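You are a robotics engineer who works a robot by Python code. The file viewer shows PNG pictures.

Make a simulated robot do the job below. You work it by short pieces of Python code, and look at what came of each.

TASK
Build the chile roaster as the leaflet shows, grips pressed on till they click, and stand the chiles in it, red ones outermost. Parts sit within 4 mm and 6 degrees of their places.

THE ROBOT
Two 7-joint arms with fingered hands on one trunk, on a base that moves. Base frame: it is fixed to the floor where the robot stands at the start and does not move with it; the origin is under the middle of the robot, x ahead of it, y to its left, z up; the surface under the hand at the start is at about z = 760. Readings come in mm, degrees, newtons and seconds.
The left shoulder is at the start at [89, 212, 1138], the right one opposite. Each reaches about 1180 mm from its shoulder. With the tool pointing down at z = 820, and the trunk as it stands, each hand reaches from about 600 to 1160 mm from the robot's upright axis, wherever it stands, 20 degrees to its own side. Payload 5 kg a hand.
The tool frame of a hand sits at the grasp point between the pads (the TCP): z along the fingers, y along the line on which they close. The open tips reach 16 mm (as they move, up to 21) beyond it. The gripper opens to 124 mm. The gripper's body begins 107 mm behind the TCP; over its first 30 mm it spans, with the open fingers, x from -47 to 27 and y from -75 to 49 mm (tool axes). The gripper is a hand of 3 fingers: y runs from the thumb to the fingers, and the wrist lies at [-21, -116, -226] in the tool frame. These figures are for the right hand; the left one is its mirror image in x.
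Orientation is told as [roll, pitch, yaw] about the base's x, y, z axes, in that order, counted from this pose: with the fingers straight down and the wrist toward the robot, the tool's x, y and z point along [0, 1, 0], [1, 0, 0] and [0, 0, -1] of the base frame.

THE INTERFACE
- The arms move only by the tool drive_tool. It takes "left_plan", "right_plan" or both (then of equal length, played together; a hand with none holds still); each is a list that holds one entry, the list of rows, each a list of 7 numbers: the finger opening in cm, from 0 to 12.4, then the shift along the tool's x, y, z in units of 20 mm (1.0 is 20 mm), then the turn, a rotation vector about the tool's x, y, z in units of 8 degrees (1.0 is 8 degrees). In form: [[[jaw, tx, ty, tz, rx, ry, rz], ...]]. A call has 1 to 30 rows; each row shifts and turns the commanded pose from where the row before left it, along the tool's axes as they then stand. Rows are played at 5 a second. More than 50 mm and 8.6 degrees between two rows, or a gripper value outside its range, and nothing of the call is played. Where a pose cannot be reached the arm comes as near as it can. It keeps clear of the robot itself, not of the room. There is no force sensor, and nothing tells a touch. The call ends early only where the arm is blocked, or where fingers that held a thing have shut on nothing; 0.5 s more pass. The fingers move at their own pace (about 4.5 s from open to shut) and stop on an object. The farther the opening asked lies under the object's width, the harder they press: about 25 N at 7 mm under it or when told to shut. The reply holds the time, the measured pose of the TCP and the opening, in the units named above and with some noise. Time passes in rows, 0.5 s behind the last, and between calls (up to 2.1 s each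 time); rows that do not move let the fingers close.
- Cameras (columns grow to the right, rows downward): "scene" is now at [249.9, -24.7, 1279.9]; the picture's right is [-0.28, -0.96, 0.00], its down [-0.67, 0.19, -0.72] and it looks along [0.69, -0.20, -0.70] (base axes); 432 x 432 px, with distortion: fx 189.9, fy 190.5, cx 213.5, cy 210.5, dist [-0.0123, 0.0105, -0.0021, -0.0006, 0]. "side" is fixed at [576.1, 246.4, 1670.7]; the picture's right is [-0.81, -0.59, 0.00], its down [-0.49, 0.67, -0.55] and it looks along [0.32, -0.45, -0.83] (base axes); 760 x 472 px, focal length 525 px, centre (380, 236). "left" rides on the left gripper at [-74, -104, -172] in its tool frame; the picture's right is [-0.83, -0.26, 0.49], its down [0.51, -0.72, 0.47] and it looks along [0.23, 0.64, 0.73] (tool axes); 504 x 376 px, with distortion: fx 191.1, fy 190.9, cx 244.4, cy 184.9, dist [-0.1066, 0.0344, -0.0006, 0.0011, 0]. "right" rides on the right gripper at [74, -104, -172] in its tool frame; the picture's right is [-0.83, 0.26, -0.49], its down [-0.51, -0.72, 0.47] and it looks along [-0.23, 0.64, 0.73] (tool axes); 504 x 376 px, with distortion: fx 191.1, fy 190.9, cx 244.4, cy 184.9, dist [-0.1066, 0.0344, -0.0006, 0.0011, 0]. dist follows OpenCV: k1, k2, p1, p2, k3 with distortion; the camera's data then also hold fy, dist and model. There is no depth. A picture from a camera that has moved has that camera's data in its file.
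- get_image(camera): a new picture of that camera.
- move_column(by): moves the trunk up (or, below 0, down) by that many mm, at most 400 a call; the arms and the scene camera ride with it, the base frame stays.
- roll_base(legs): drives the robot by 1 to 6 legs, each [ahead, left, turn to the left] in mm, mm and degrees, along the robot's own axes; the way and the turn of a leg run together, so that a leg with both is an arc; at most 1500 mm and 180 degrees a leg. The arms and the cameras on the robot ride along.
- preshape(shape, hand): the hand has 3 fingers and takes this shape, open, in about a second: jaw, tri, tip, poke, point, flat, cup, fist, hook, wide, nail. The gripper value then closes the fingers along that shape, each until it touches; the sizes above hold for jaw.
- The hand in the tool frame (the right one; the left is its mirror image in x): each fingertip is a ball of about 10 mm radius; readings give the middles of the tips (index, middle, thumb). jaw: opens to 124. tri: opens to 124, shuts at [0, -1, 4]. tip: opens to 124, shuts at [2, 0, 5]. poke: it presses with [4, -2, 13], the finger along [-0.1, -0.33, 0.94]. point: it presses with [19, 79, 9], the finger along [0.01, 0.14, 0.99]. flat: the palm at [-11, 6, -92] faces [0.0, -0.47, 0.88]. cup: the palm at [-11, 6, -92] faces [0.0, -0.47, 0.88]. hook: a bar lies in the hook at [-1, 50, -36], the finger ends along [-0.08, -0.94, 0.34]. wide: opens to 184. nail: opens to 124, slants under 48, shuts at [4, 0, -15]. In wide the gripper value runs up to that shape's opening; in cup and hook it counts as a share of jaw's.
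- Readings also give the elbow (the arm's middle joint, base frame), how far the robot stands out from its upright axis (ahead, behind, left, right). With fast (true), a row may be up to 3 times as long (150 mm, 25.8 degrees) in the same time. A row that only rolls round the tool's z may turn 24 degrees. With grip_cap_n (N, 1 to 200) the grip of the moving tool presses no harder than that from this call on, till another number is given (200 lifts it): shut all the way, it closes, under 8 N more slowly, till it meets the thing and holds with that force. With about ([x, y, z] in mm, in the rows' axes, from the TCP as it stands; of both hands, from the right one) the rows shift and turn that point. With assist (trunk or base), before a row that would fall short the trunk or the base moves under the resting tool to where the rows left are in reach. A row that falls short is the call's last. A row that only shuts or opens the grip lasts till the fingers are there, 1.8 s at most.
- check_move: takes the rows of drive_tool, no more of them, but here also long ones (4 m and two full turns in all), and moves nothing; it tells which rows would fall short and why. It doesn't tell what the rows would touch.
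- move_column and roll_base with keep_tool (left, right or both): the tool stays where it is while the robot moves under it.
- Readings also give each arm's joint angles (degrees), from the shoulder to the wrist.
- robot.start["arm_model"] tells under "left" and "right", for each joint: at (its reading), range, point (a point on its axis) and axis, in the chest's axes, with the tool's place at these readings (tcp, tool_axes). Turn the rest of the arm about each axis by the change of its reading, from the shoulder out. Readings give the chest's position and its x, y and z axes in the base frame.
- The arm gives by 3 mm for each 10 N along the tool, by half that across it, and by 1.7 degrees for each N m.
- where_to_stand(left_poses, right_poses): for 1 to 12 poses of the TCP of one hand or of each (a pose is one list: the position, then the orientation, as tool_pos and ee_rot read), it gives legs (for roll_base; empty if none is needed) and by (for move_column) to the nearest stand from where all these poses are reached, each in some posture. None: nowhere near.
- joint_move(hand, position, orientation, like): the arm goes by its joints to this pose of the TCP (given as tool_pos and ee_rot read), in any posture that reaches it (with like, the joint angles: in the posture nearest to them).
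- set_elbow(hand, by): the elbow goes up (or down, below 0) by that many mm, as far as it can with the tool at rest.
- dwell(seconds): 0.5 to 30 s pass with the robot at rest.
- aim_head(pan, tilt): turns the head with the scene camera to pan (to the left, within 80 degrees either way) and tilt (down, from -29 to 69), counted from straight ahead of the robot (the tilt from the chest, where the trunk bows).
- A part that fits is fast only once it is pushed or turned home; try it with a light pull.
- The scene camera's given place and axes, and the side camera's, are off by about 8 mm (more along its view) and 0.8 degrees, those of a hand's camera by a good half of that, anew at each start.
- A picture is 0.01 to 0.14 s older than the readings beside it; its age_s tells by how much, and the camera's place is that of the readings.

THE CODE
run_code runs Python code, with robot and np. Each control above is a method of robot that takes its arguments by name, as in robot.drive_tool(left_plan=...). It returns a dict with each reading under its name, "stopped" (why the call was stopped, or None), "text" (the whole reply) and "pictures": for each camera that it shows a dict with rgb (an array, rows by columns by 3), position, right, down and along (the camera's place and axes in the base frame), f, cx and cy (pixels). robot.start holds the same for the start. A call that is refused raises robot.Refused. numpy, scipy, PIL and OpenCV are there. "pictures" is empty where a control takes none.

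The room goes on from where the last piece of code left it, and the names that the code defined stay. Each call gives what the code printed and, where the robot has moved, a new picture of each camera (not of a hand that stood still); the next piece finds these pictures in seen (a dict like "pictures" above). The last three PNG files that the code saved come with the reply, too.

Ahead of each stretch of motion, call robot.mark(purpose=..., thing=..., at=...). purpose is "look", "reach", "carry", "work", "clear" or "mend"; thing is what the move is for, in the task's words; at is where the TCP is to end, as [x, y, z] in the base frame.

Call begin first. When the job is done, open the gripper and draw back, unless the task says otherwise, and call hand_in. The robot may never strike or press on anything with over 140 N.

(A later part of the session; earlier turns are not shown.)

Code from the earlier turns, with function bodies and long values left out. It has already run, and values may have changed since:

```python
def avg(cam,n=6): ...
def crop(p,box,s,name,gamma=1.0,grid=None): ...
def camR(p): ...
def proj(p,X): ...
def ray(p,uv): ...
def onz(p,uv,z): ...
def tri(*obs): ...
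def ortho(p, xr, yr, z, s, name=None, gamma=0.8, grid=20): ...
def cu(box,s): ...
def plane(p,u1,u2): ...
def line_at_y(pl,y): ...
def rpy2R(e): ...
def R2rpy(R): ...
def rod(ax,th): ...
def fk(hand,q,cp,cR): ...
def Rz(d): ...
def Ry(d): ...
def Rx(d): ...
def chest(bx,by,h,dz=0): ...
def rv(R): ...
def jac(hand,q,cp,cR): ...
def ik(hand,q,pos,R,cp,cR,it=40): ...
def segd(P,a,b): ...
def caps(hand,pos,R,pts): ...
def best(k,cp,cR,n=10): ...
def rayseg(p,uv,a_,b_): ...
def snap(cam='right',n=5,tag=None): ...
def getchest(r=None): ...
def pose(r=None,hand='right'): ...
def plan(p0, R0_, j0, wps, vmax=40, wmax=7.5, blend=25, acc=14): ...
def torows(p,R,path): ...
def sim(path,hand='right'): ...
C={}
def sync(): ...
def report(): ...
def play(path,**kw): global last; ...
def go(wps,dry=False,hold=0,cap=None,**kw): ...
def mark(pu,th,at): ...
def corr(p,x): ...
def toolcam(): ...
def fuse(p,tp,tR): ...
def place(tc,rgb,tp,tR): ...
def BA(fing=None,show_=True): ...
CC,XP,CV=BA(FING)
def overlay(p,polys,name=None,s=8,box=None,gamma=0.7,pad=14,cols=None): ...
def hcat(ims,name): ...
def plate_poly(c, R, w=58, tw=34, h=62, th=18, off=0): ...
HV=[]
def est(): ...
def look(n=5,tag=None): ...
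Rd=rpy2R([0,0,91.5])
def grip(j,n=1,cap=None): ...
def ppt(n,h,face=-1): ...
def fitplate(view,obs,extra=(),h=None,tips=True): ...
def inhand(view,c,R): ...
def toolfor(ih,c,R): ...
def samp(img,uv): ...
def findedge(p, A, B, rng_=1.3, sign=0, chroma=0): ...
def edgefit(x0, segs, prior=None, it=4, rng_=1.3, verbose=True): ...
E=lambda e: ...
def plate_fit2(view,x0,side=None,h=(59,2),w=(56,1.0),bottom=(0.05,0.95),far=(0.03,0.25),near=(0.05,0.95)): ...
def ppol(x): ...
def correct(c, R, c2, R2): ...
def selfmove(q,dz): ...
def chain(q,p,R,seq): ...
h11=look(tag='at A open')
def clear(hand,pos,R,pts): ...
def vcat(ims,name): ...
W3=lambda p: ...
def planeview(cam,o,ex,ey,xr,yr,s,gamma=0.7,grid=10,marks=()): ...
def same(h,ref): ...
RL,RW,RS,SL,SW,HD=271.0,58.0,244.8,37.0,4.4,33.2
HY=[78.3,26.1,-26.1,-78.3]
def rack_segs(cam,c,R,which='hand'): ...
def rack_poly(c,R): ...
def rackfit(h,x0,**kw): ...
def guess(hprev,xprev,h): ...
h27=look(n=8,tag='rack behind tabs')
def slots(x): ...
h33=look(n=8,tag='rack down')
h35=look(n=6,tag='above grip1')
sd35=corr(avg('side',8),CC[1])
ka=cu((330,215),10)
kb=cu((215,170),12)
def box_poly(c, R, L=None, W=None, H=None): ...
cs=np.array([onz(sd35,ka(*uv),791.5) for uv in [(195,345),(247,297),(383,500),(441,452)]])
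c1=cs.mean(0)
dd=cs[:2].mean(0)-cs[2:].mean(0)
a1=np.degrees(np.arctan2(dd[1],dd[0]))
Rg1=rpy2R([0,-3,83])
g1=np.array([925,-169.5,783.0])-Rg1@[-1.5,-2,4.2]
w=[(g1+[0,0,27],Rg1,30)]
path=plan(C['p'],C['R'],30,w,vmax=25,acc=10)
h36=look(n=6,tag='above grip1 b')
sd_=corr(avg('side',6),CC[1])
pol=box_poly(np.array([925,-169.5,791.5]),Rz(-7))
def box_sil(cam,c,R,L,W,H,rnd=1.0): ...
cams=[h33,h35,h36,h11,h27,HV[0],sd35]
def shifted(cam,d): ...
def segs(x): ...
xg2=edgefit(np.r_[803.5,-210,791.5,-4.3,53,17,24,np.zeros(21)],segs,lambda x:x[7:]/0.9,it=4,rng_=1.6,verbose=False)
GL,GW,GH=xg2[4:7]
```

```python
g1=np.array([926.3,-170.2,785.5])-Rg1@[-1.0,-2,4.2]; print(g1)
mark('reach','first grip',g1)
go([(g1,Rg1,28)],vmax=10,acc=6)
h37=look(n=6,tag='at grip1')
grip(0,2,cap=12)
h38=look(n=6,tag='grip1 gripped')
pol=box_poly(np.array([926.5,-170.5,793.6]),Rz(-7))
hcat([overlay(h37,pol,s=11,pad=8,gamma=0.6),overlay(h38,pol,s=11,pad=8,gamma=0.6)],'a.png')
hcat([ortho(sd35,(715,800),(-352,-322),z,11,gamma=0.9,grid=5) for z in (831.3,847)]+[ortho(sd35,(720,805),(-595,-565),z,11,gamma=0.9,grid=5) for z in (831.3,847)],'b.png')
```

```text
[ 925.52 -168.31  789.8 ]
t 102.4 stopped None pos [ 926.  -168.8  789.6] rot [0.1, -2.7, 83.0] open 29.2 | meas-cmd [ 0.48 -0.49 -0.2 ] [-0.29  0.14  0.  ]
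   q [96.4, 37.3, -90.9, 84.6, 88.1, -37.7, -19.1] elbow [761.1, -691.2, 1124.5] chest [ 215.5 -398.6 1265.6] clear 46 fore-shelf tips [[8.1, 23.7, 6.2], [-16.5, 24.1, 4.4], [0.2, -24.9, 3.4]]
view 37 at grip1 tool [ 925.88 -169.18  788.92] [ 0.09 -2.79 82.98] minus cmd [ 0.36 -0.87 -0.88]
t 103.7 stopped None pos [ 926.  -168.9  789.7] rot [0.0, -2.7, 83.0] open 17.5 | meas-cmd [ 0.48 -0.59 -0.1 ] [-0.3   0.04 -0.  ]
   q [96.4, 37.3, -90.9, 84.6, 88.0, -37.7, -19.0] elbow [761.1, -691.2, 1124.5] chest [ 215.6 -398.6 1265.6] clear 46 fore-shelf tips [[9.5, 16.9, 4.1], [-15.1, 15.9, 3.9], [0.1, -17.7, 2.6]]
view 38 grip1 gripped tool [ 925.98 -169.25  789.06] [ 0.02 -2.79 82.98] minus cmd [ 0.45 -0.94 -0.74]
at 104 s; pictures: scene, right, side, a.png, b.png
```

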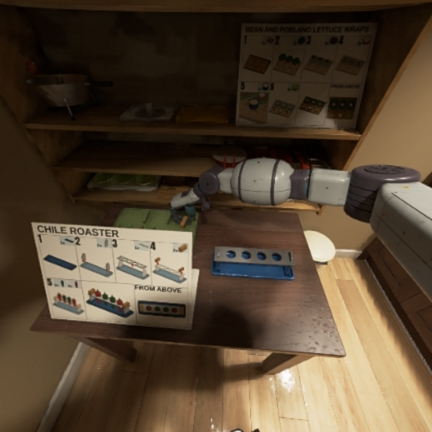

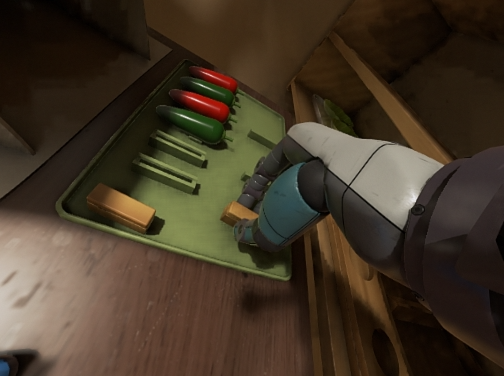

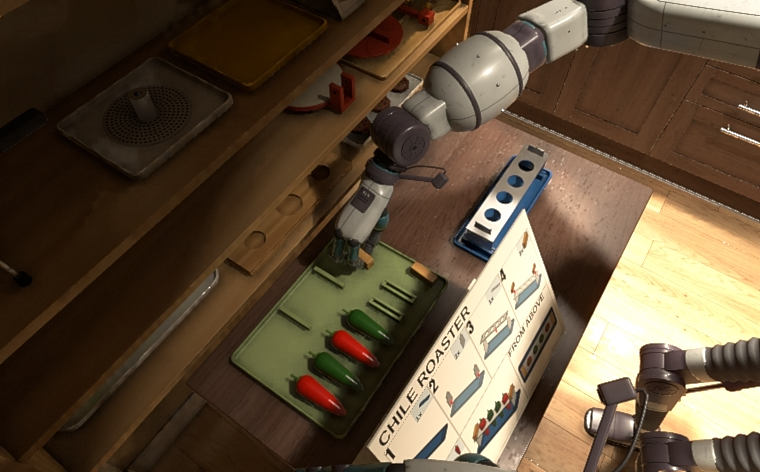

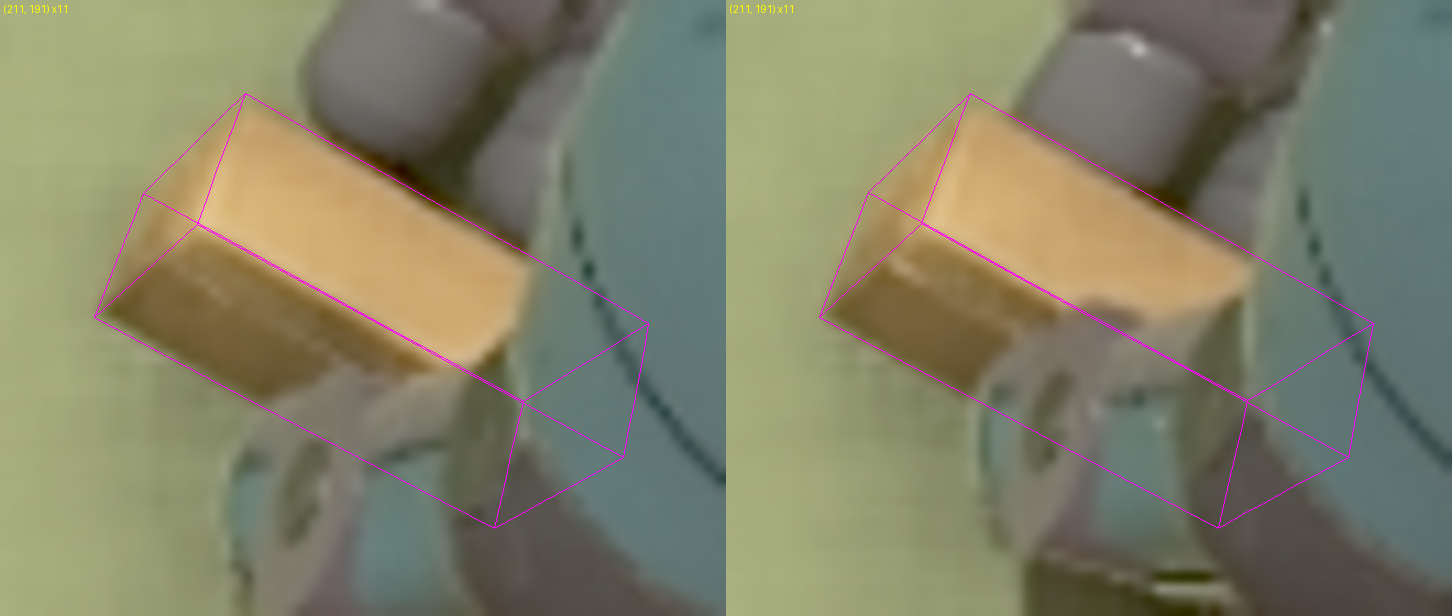

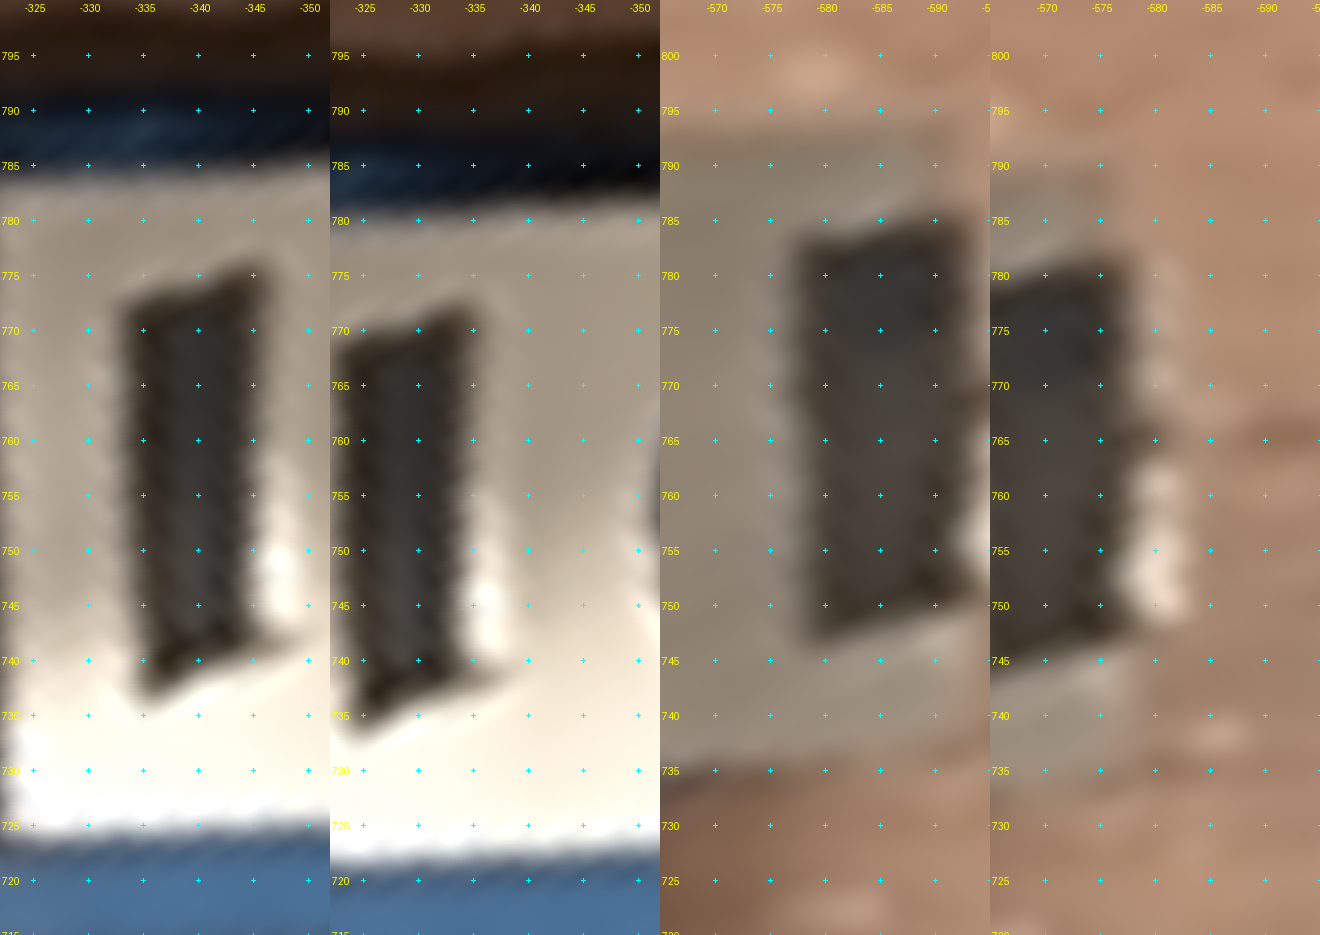

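```python
def gripfit(h,x0,side=None,sidesegs=None,verbose=True,rng_=1.3,pr=None):
    T=np.array(h['tips'])@h['tR'].T+h['tp']
    use={'x++':(0,0.62,5),'x--':(0,0.33,3),'y--':(0,1,2),'z-+':(0,1,2),'z--':(0,1,2)}
    def segs(x):
        R=E(x[3:6]); s=[]
        for nme,(A,B) in box_sil(h,x[:3],R,GL,GW,GH).items():
            if nme in use: f0,f1,n=use[nme]; s.append((h,A+(B-A)*f0,A+(B-A)*f1,n,0.3,0,0))
        W=lambda *p:x[:3]+R@np.array(p)
        s.append((h,W(-GL/2+3,-GW/2+0.2,-0.5),W(-GL/2+20,-GW/2+0.2,-0.5),3,0.4,0,0)); s.append((h,W(-GL/2+0.3,-GW/2+0.3,-8),W(-GL/2+0.3,-GW/2+0.3,-GH+2),2,0.5,0,0))
        if side:
            for nme,(A,B) in box_sil(side,x[:3],R,GL,GW,GH).items():
                if nme in sidesegs: f0,f1,n=sidesegs[nme]; s.append((side,A+(B-A)*f0,A+(B-A)*f1,n,0.5,0,0))
        return s
    def prior(x):
        d=(T-x[:3])@E(x[3:6])[:,1]; return np.r_[(d[0]-d[1])/1.2,((d[0]+d[1])/2+d[2])/1.5,(x-x0)/(pr if pr is not None else [3,3,1,3,3,3])]
    x=edgefit(x0,segs,prior,rng_=rng_,verbose=verbose); R=E(x[3:6]); ih=inhand(h,x[:3],R)
    print('grip top',x,'bottom',x[:3]+R@[0,0,-GH],'in tool',ih[0],rv(Rd@ih[1])); return x
x38=gripfit(h38,np.array([926.8,-170.5,793.5,0,0,-7.]),pr=[3,3,.5,.7,.7,3])
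IH=inhand(h38,x38[:3],E(x38[3:6])); tp_,tR_=toolfor(IH,[754.3,-335.6,856+GH],Rz(1.9)); print(tp_,R2rpy(tR_))
w=[(C['p']+[-3,-3,35],Rg1,0),([830,-285,880],tR_,0),(tp_+[8,0,10],tR_,0),(tp_,tR_,0)]
path=plan(C['p'],C['R'],0,w,vmax=32,acc=8,blend=22); assert sim(path)>20
mark('carry','first grip',tp_)
play(path)
h39=look(n=8,tag='grip1 above left tab'); sd_=corr(avg('side',8),CC[1])
x39=gripfit(h39,guess(h38,x38,h39))
def tab_poly(c,R=Rz(1.9)): return box_poly(np.array(c,float),R,34,3,15.7)
pol=box_poly(x39[:3],E(x39[3:6])); tb=tab_poly([754.3,-335.6,847])
hcat([overlay(h39,pol+tb,s=12,pad=12,gamma=0.7),overlay(sd_,pol+tb,s=12,pad=8,gamma=0.7)],'a.png')
crop(h39,(195,195,260,255),16,'b.png',0.7,10)
```

```text
fit [ 926.8  -170.75  793.18    0.36   -0.07   -7.92] 
 sd [0.3  0.42 0.51 0.58 0.64 0.9 ]
 res {0: [0.6, -0.1, -0.1], 1: [-0.4, -0.4, -0.0, 0.0, -0.3], 2: [-0.5, -0.5], 3: [1.5, -0.4], 4: [-0.3, -0.2, 0.0], 5: [0.1, -0.7]} [ 0.5  1.1  0.  -0.1 -0.6  0.5 -0.1 -0.3]
grip top [ 926.8  -170.75  793.18    0.36   -0.07   -7.92] bottom [ 926.85 -170.6   767.91] in tool [-1.   -1.19 -4.19] [-2.43 -0.15  0.6 ]
[ 753.23 -334.29  877.15] [ 0.1  -2.43 92.8 ]
sim rows 13 clear 48 fore-shelf margin 22 err 0.3 q [ 99.  63. -92. 122.  85. -42. -17.] elbow [ 684. -882. 1184.]
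t 106.7 stopped None pos [ 753.5 -335.   876.3] rot [0.1, -2.4, 92.8] open 16.8 | meas-cmd [ 0.27 -0.71 -0.85] [-0.03 -0.   -0.  ]
   q [98.2, 63.3, -90.9, 121.6, 85.2, -41.9, -16.6] elbow [684.4, -884.1, 1181.3] chest [ 215.5 -398.6 1265.7] clear 74 palm-leaf tips [[9.5, 16.9, 4.1], [-15.1, 15.9, 3.9], [0.1, -17.7, 2.6]]
view 39 grip1 above left tab tool [ 753.42 -334.62  876.51] [ 0.06 -2.41 92.78] minus cmd [ 0.19 -0.33 -0.63]
fit [ 754.53 -335.64  880.2    -0.17    0.08    1.99] 
 sd [0.41 0.59 0.76 0.94 1.36 1.02]
 res {0: [1.0, -1.7, -0.3], 1: [0.3, 0.0, 0.1, 0.1, -0.2], 2: [-1.7, 0.3], 3: [1.0, -0.0], 4: [-0.3, -0.2, 0.0], 5: [0.3, -0.3]} [ 0.6  0.8  0.   0.1 -0.4 -0.   0.   0. ]
grip top [ 754.53 -335.64  880.2    -0.17    0.08    1.99] bottom [ 754.5  -335.72  854.92] in tool [-1.06 -0.92 -3.73] [-2.58 -0.03  0.7 ]
at 107 s; pictures: scene, right, side, a.png, b.png
```

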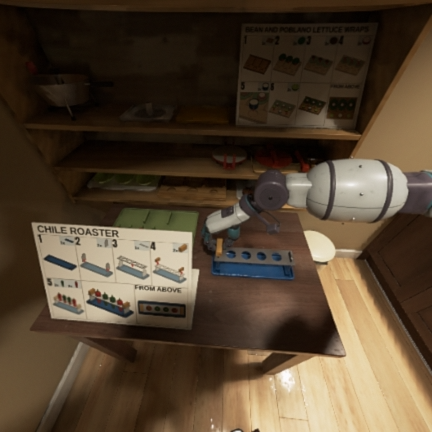

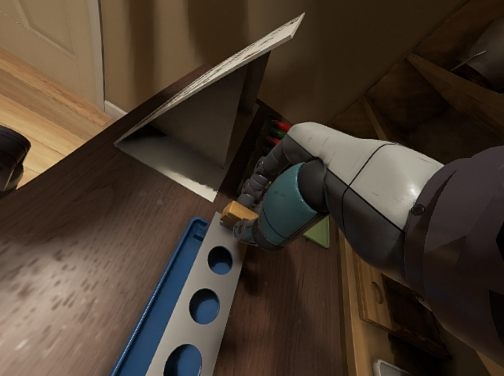

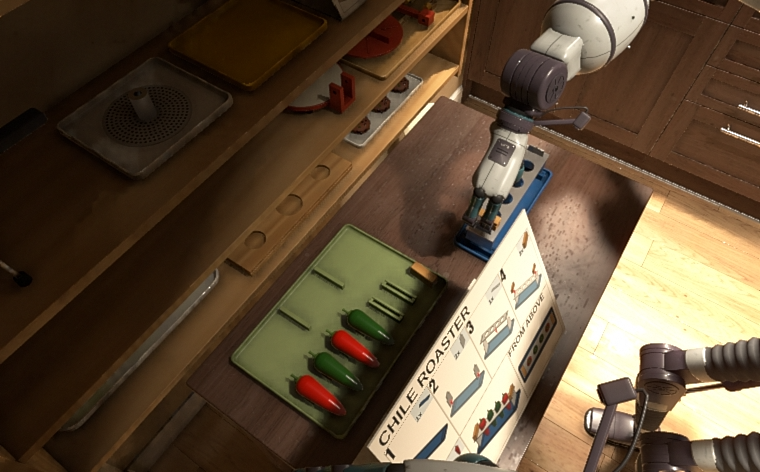

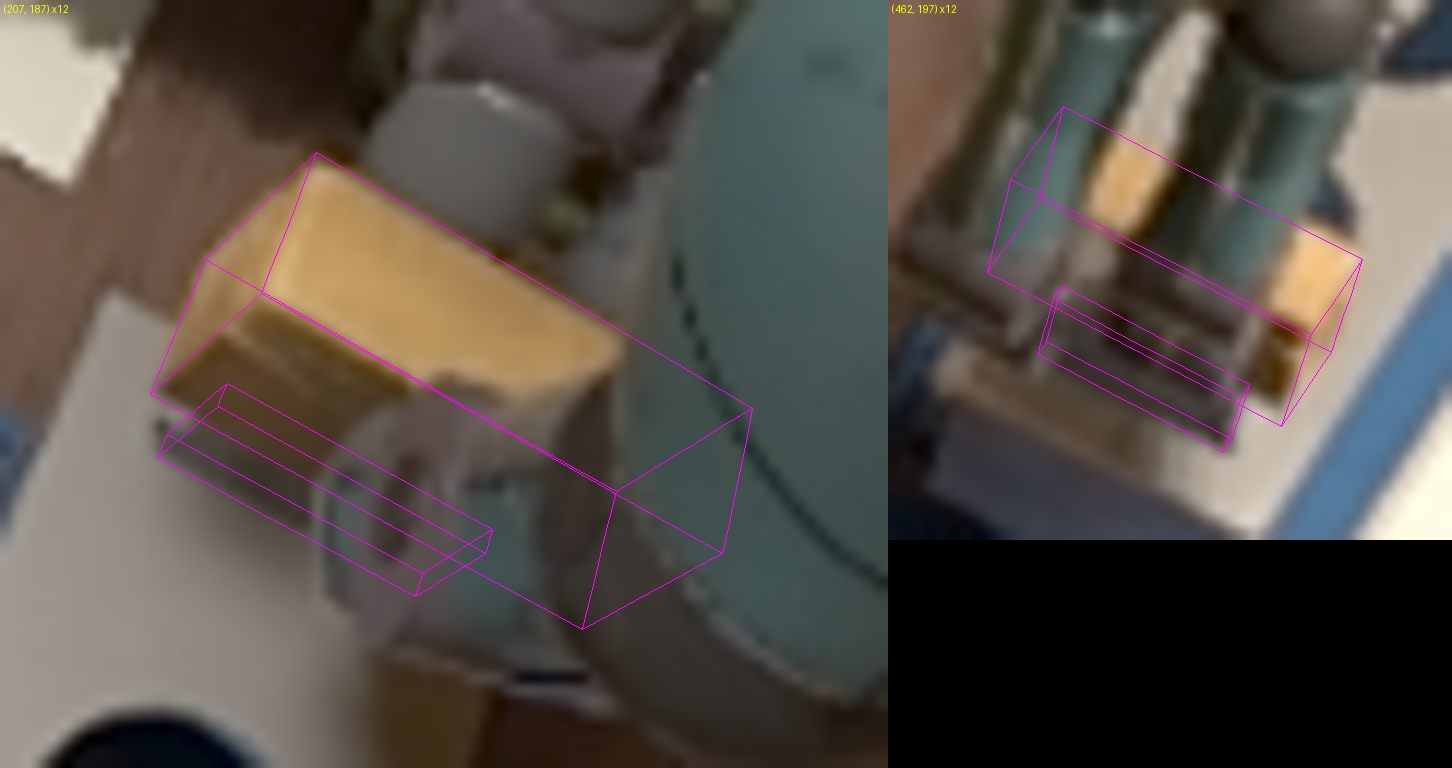

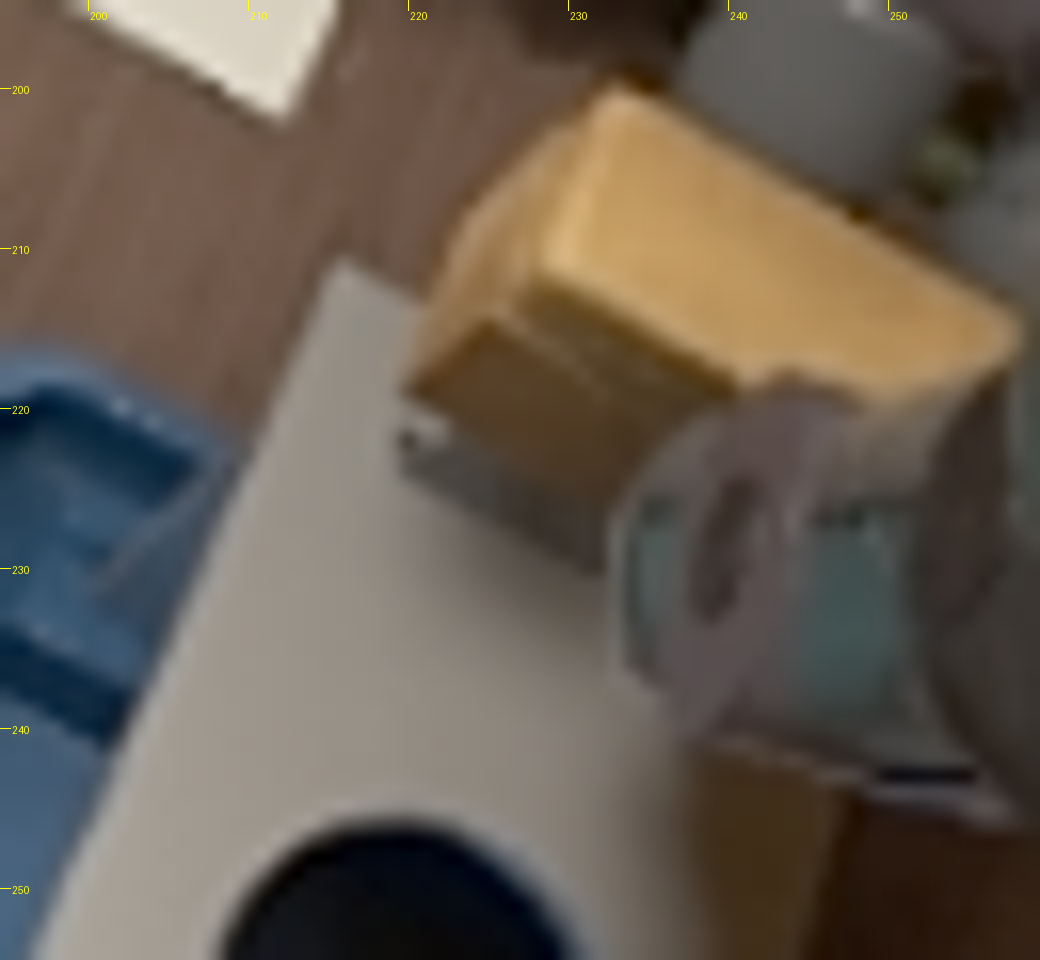

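```python
def rack_segs2(cam,c,R,holes=(0,1,2),yr=(RL/2-4,-20),far=(60,-20),ends=()):
    W=lambda a,b,z=0:c+R@[a,b,z]; s=[]; o=R.T@(cam['position']-c)
    s+=[(cam,W(-RW/2,yr[0],-1.5),W(-RW/2,yr[1],-1.5),6,0.4,0,0)]
    if far: s+=[(cam,W(RW/2,far[0]),W(RW/2,far[1]),4,0.3,0,0)]
    for y,a0,a1 in ends: s.append((cam,W(a0,y),W(a1,y),2,0.3,0,0))
    for i in holes:
        a0=np.degrees(np.arctan2(o[1]-HY[i],o[0]))
        for a_ in a0+np.arange(-90,91,22.5):
            u=np.array([np.cos(np.radians(a_)),np.sin(np.radians(a_))]); t=np.array([-u[1],u[0]]); m=np.array([0,HY[i]])+u*(HD/2-0.05)
            s.append((cam,W(*(m-2.5*t)),W(*(m+2.5*t)),1,0.25,0,0))
    return s
HD=33.6
xr=edgefit([758.6,-457.3,831.3,1.9],lambda x:rack_segs2(h39,x[:3],Rz(x[3]),ends=[(RL/2,-28,-23)]),rng_=2); print(xr[:3]+Rz(xr[3])@[0,RS/2,0])
xs_=edgefit([759.5,-457.5,831.3,1.9],lambda x:rack_segs2(sd35,x[:3],Rz(x[3]),holes=(0,1,2,3),yr=(130,-80),far=(130,60)),lambda x:[(x[2]-831.3)/0.3],rng_=1.3,verbose=False); print(xs_,xs_[:3]+Rz(xs_[3])@[0,RS/2,0],xs_[:3]-Rz(xs_[3])@[0,RS/2,0])
hcat([ortho(h39,(715,790),(-350,-315),z,12,gamma=0.7,grid=5) for z in (xr[2],855,880.2)],'a.png')
hcat([ortho(sd_,(715,790),(-350,-315),z,12,gamma=0.7,grid=5) for z in (831.3,855,880.2)],'b.png')
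```

```text
fit [ 759.06 -456.33  830.56    2.22] 
 sd [0.16 0.11 0.44 0.1 ]
 res {0: [0.0, -0.2, 0.0, 0.3, 0.3, 0.5], 1: [1.0, 1.0, 1.4, 1.4], 2: [-0.0, 0.3], 3: [-0.7], 4: [-0.3], 5: [-0.4], 6: [0.4], 7: [-0.4], 8: [-0.9], 9: [-0.5], 10: [-1.3], 11: [-1.3], 12: [-0.7], 13: [-0.7], 14: [-0.7], 15: [-0.4], 16: [-0.8], 17: [-0.4], 18: [-0.9], 19: [-1.3], 20: [-1.3], 21: [-1.9], 22: [-1.5], 23: [-1.1], 24: [-0.3], 25: [-0.3], 26: [0.0], 27: [], 28: [], 29: []} []
[ 754.31 -334.02  830.56]
[ 760.01 -458.12  831.3     2.39] [ 754.91 -335.82  831.3 ] [ 765.1  -580.41  831.3 ]
at 107 s; pictures: a.png, b.png
```

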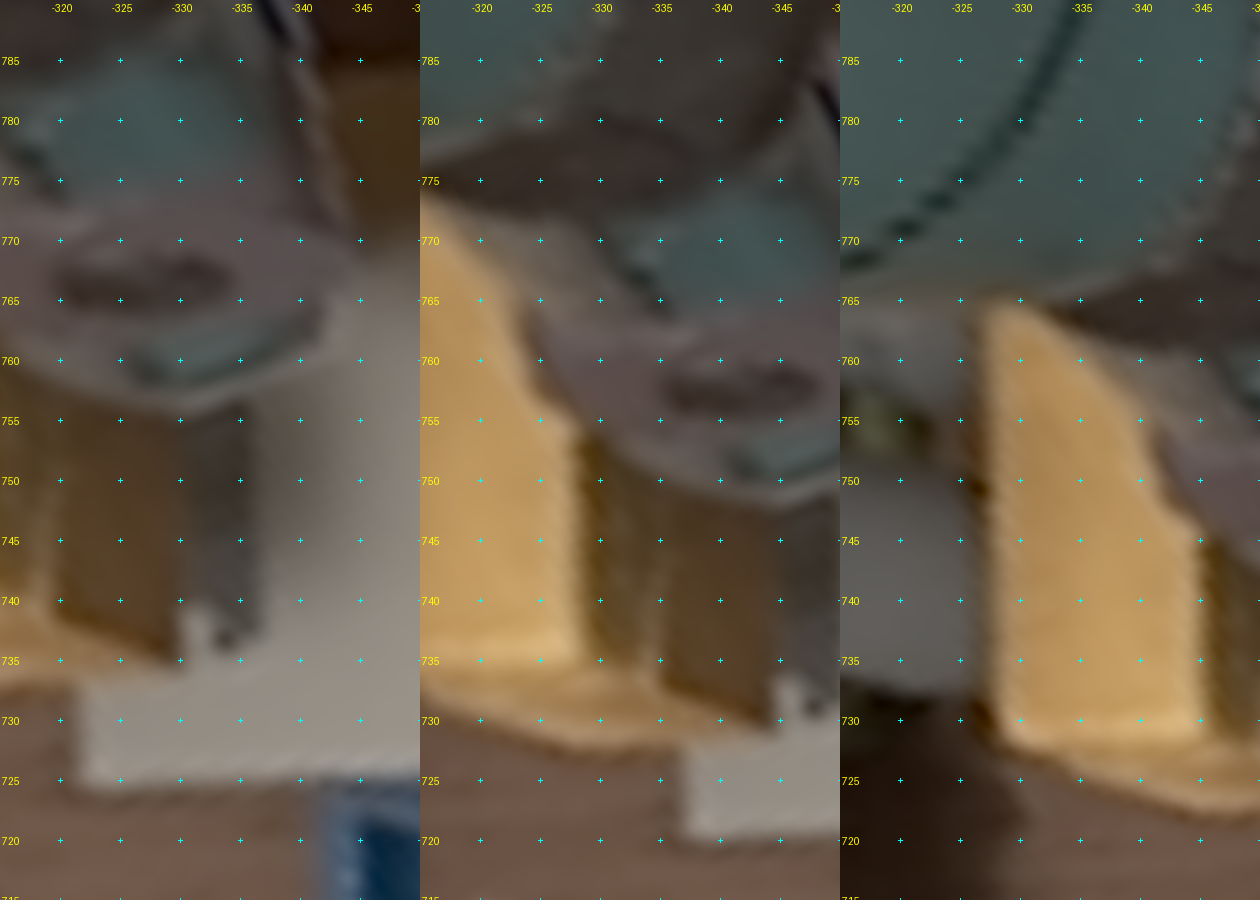

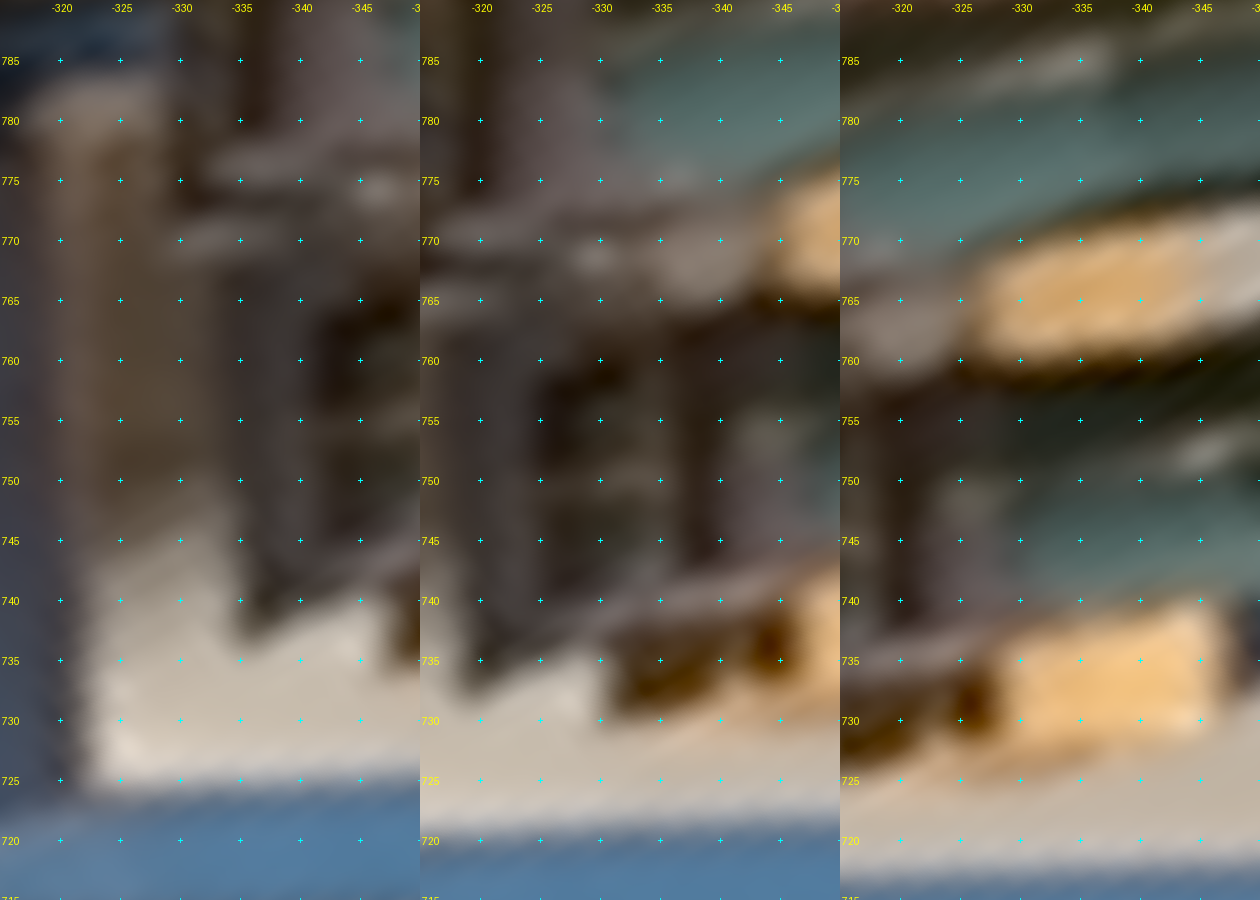

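```python
p_=C['p']+[-0.2,1.5,0]; R_=C['R']
mark('carry','first grip',p_-[0,0,12])
play([(p_-[0,0,d],R_,0) for d in (1.5,4,6.5,8.5,10.5,12)])
h40=look(n=6,tag='grip1 on tip'); sd_=corr(avg('side',6),CC[1])
x40=gripfit(h40,guess(h39,x39,h40),verbose=False)
hcat([crop(h40,(195,190,260,250),11,None,0.7,10),crop(sd_,(455,200,510,255),12,None,0.7,10)],'b.png')
```

```text
t 108.2 stopped None pos [ 754.2 -333.4  865.2] rot [0.1, -2.4, 92.8] open 17.2 | meas-cmd [ 1.17 -0.61  0.05] [-0.03 -0.   -0.  ]
   q [97.3, 62.7, -91.1, 120.8, 84.5, -41.2, -16.8] elbow [684.5, -879.4, 1178.3] chest [ 215.4 -398.7 1265.8] clear 79 palm-leaf tips [[8.5, 16.4, 3.4], [-15.3, 15.8, 3.9], [0.1, -17.7, 2.6]]
view 40 grip1 on tip tool [ 753.68 -332.92  865.54] [ 0.11 -2.42 92.76] minus cmd [ 0.65 -0.13  0.4 ]
grip top [ 754.15 -333.74  869.54   -3.4    -1.13    1.61] bottom [ 754.69 -335.23  844.32] in tool [-0.43 -0.68 -4.03] [-5.82 -1.31  0.33]
at 108 s; pictures: scene, right, side, b.png
```

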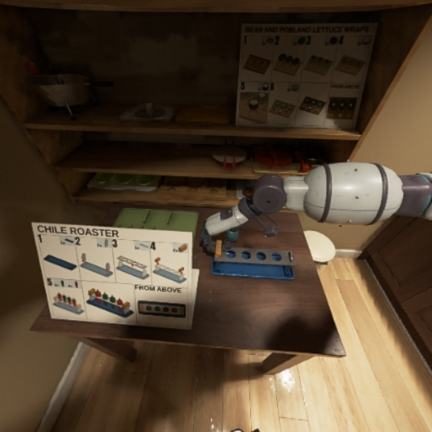

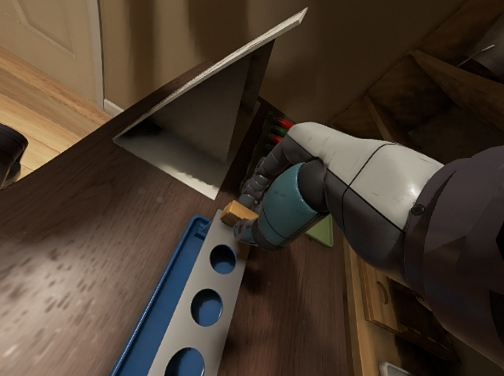

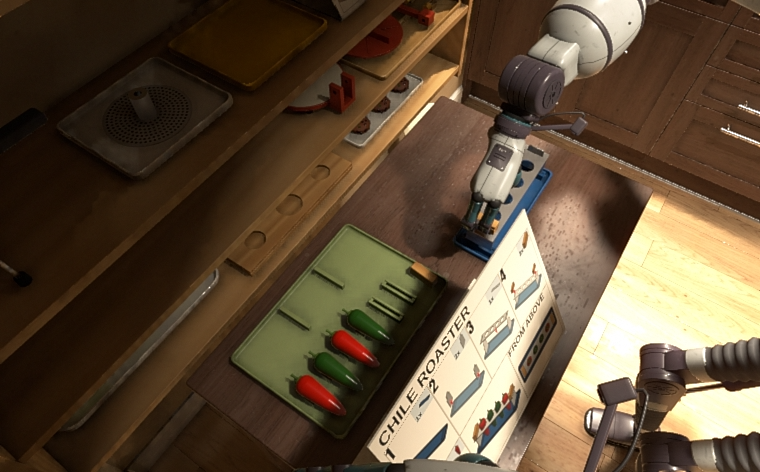

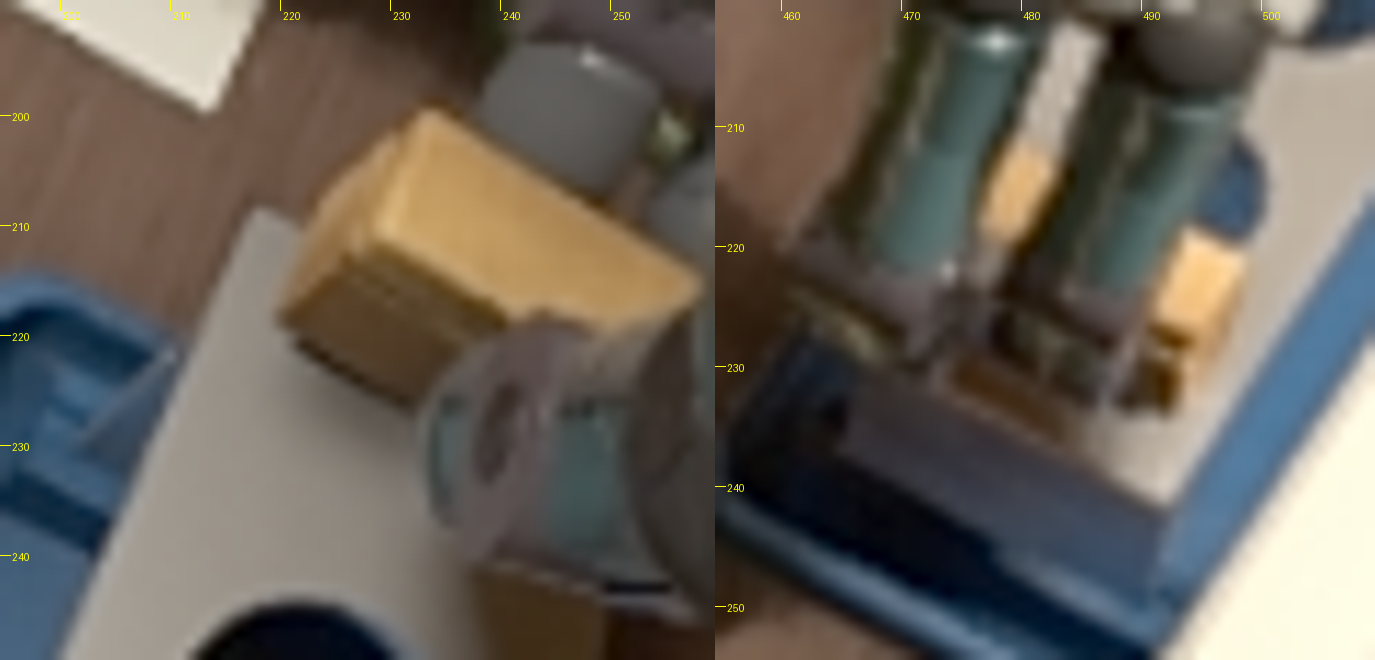

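```python
p_=C['p']+[-0.2,-0.6,0]; R_=C['R']
mark('work','first grip',p_-[0,0,3.5])
play([(p_-[0,0,d],R_,0) for d in (1,2.2,3.5)])
h41=look(n=6,tag='grip1 on 2'); sd_=corr(avg('side',6),CC[1])
x41=gripfit(h41,guess(h40,x40,h41),verbose=False)
hcat([crop(h41,(195,190,260,250),11,None,0.7,10),crop(sd_,(455,200,510,255),12,None,0.7,10)],'b.png')
```

```text
t 109.1 stopped None pos [ 752.6 -333.8  861.1] rot [0.2, -2.4, 92.8] open 17.2 | meas-cmd [-0.23 -0.41 -0.55] [-0.04  0.1   0.  ]
   q [96.9, 62.8, -91.2, 120.7, 84.3, -40.9, -17.0] elbow [682.5, -878.8, 1175.8] chest [ 215.5 -398.5 1265.7] clear 80 palm-leaf tips [[8.5, 16.4, 3.4], [-15.3, 15.8, 3.9], [0.1, -17.7, 2.6]]
view 41 grip1 on 2 tool [ 752.42 -334.49  860.78] [ 0.22 -2.38 92.74] minus cmd [-0.4  -1.1  -0.86]
grip top [ 753.45 -335.41  864.39   -0.03   -1.13    0.41] bottom [ 753.95 -335.42  839.12] in tool [-0.97 -0.82 -3.64] [-2.41 -1.44 -0.82]
at 109 s; pictures: scene, right, side, b.png
```

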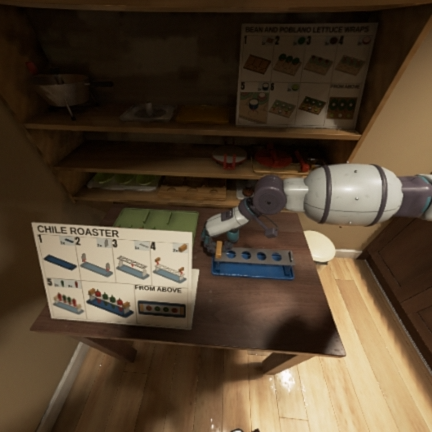

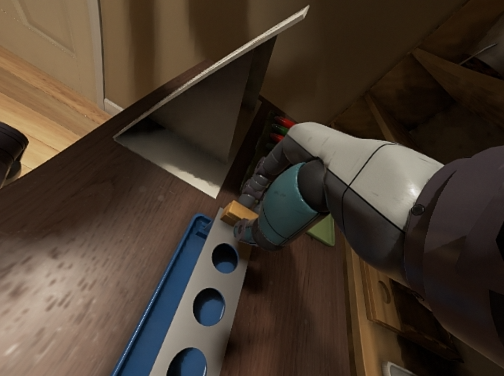

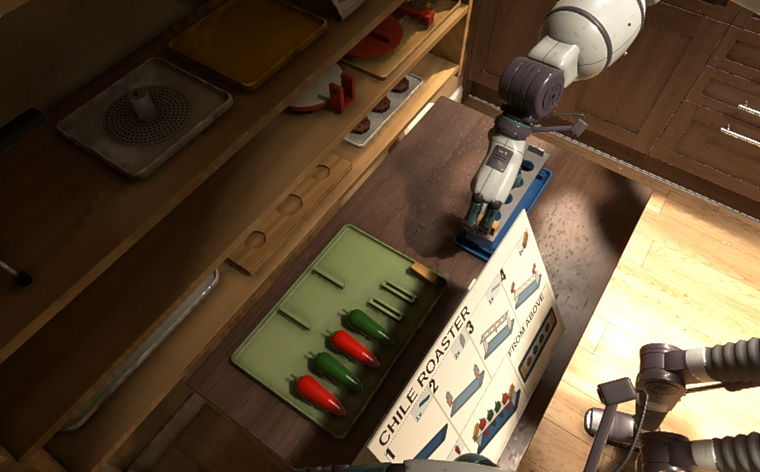

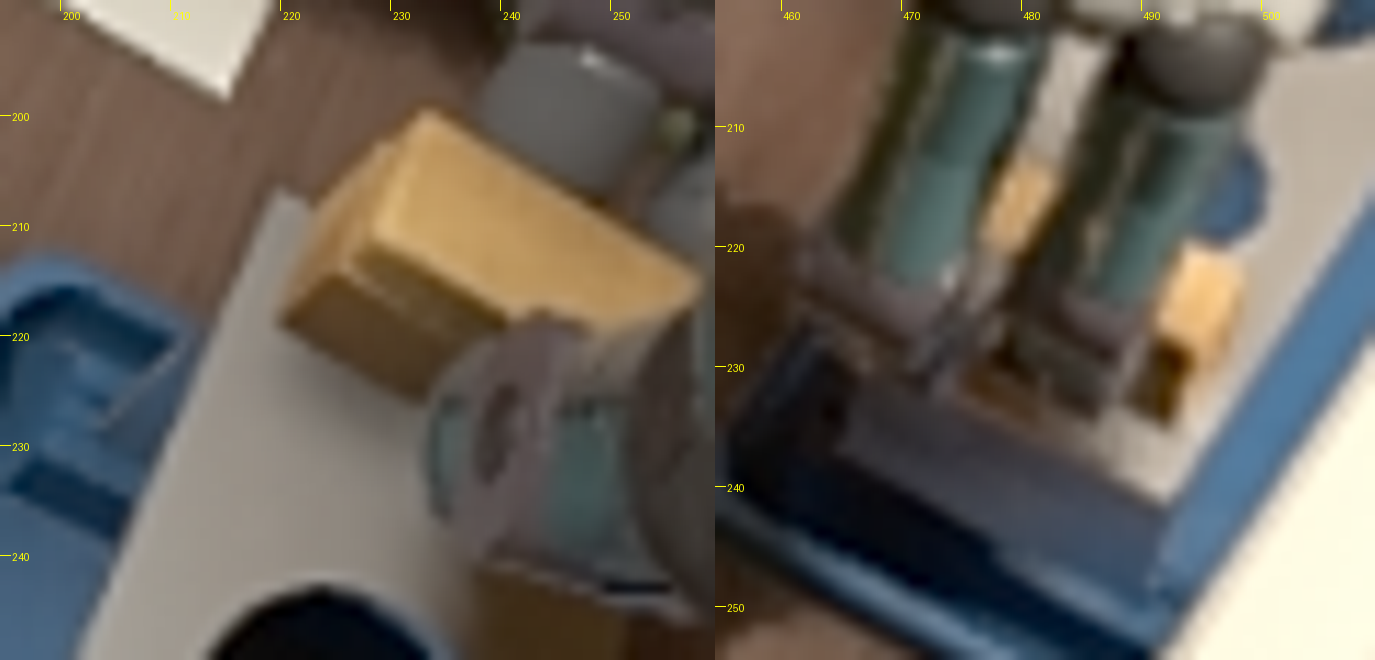

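```python
p_=C['p']+[0.3,0.3,0]; R_=C['R']
mark('work','first grip',p_-[0,0,9])
play([(p_-[0,0,d],R_,0) for d in (2,4,6,7.5,9)],grip_cap_n=16)
h42=look(n=6,tag='grip1 on 3'); sd_=corr(avg('side',6),CC[1])
x42=gripfit(h42,guess(h41,x41,h42),verbose=False,pr=[3,3,3,3,3,3])
hcat([crop(h42,(195,190,260,250),11,None,0.7,10),crop(sd_,(455,200,510,255),12,None,0.7,10)],'b.png')
```

```text
t 110.6 stopped None pos [ 752.1 -333.8  852.1] rot [0.1, -2.4, 92.8] open 16.9 | meas-cmd [-1.03 -0.71 -0.55] [-0.03 -0.   -0.  ]
   q [97.8, 62.5, -93.0, 120.4, 84.0, -39.7, -17.0] elbow [685.9, -881.0, 1174.0] chest [ 215.  -398.8 1264. ] clear 84 palm-leaf tips [[8.5, 16.4, 3.4], [-15.3, 15.8, 3.9], [0.7, -16.9, 3.0]]
view 42 grip1 on 3 tool [ 752.45 -333.83  851.66] [ 0.07 -2.42 92.74] minus cmd [-0.68 -0.75 -0.98]
grip top [ 753.47 -334.31  854.78    0.58   -1.28    0.15] bottom [ 754.03 -334.05  829.51] in tool [-0.99 -0.39 -3.13] [-1.84 -1.45 -1.05]
at 111 s; pictures: scene, right, side, b.png
```

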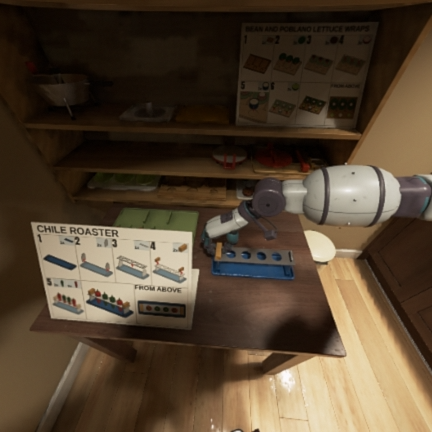

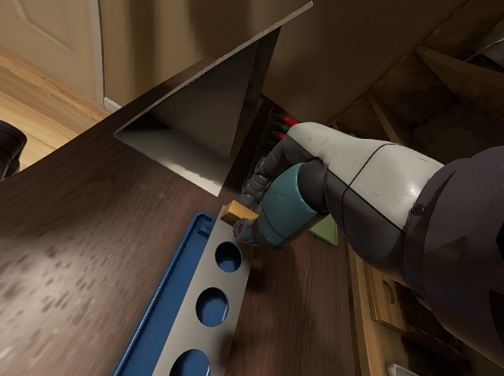

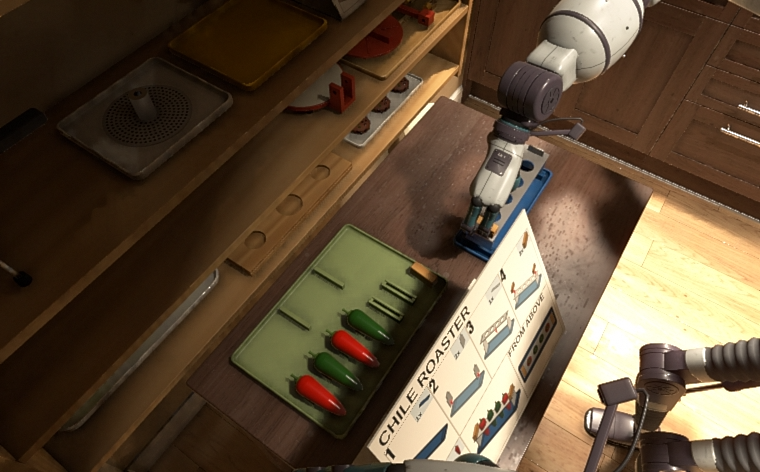

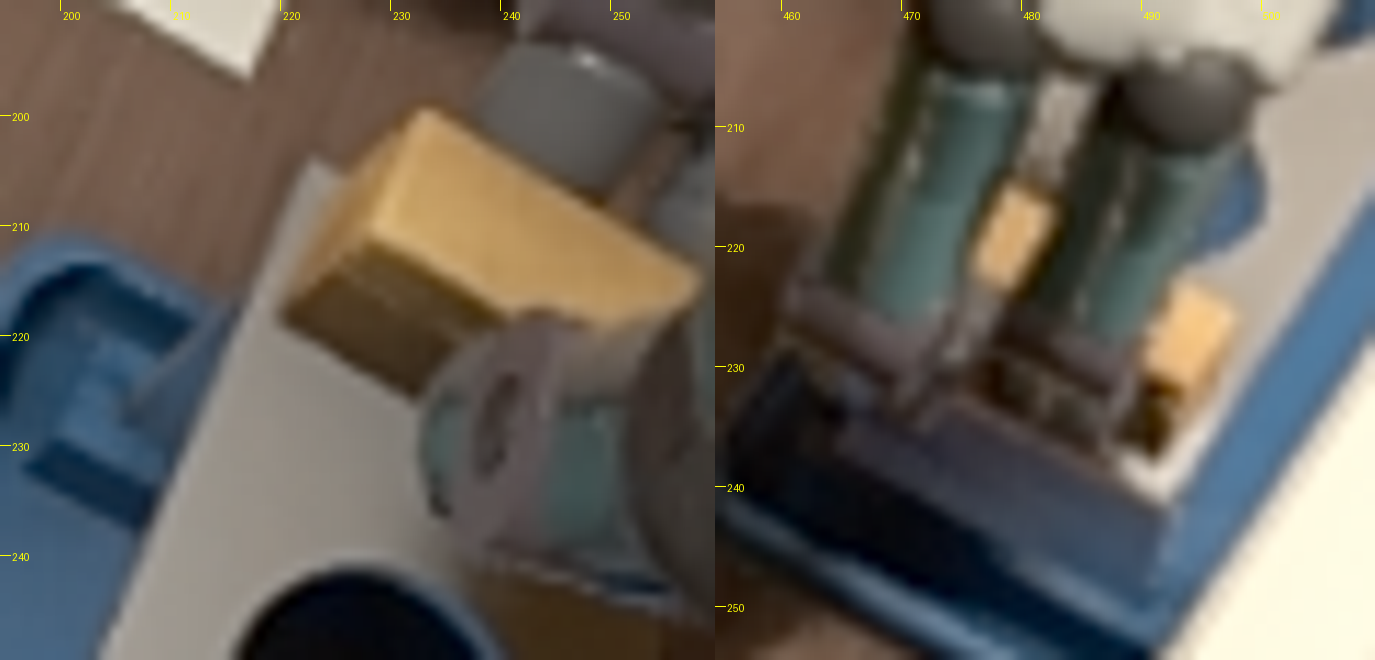

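```python
p_=C['p'].copy(); R_=C['R']; pz0=p_.copy()
mark('work','first grip',p_-[0,0,6.5])
play([(p_-[0,0,d],R_,0) for d in (1,2.5,4,5.5,6.5,6.5)],grip_cap_n=22)
h43=look(n=6,tag='grip1 pressed'); sd43=corr(avg('side',6),CC[1])
x43=gripfit(h43,guess(h42,x42,h43),verbose=False,pr=[3,3,3,3,3,3],rng_=2)
hcat([crop(h43,(195,190,260,250),11,None,0.7,10),crop(sd43,(455,200,510,255),12,None,0.7,10)],'b.png')
```

```text
t 111.8 stopped None pos [ 753.  -334.3  852.5] rot [0.0, -2.5, 92.8] open 15.9 | meas-cmd [-0.13 -1.21  6.35] [ 0.07 -0.1  -0.01]
   q [97.5, 62.5, -92.9, 120.2, 84.0, -39.5, -17.3] elbow [685.4, -877.6, 1173.7] chest [ 214.7 -399.3 1264.5] clear 84 palm-leaf tips [[8.5, 16.4, 3.4], [-15.7, 15.5, 3.7], [0.7, -16.9, 3.0]]
view 43 grip1 pressed tool [ 752.98 -333.33  852.05] [ 0.01 -2.57 92.8 ] minus cmd [-0.15 -0.24  5.91]
grip top [ 754.03 -333.64  856.06    0.27   -1.04    0.31] bottom [ 754.49 -333.52  830.79] in tool [-1.03 -0.19 -4.02] [-2.31 -1.14 -0.96]
at 112 s; pictures: scene, side, b.png
```

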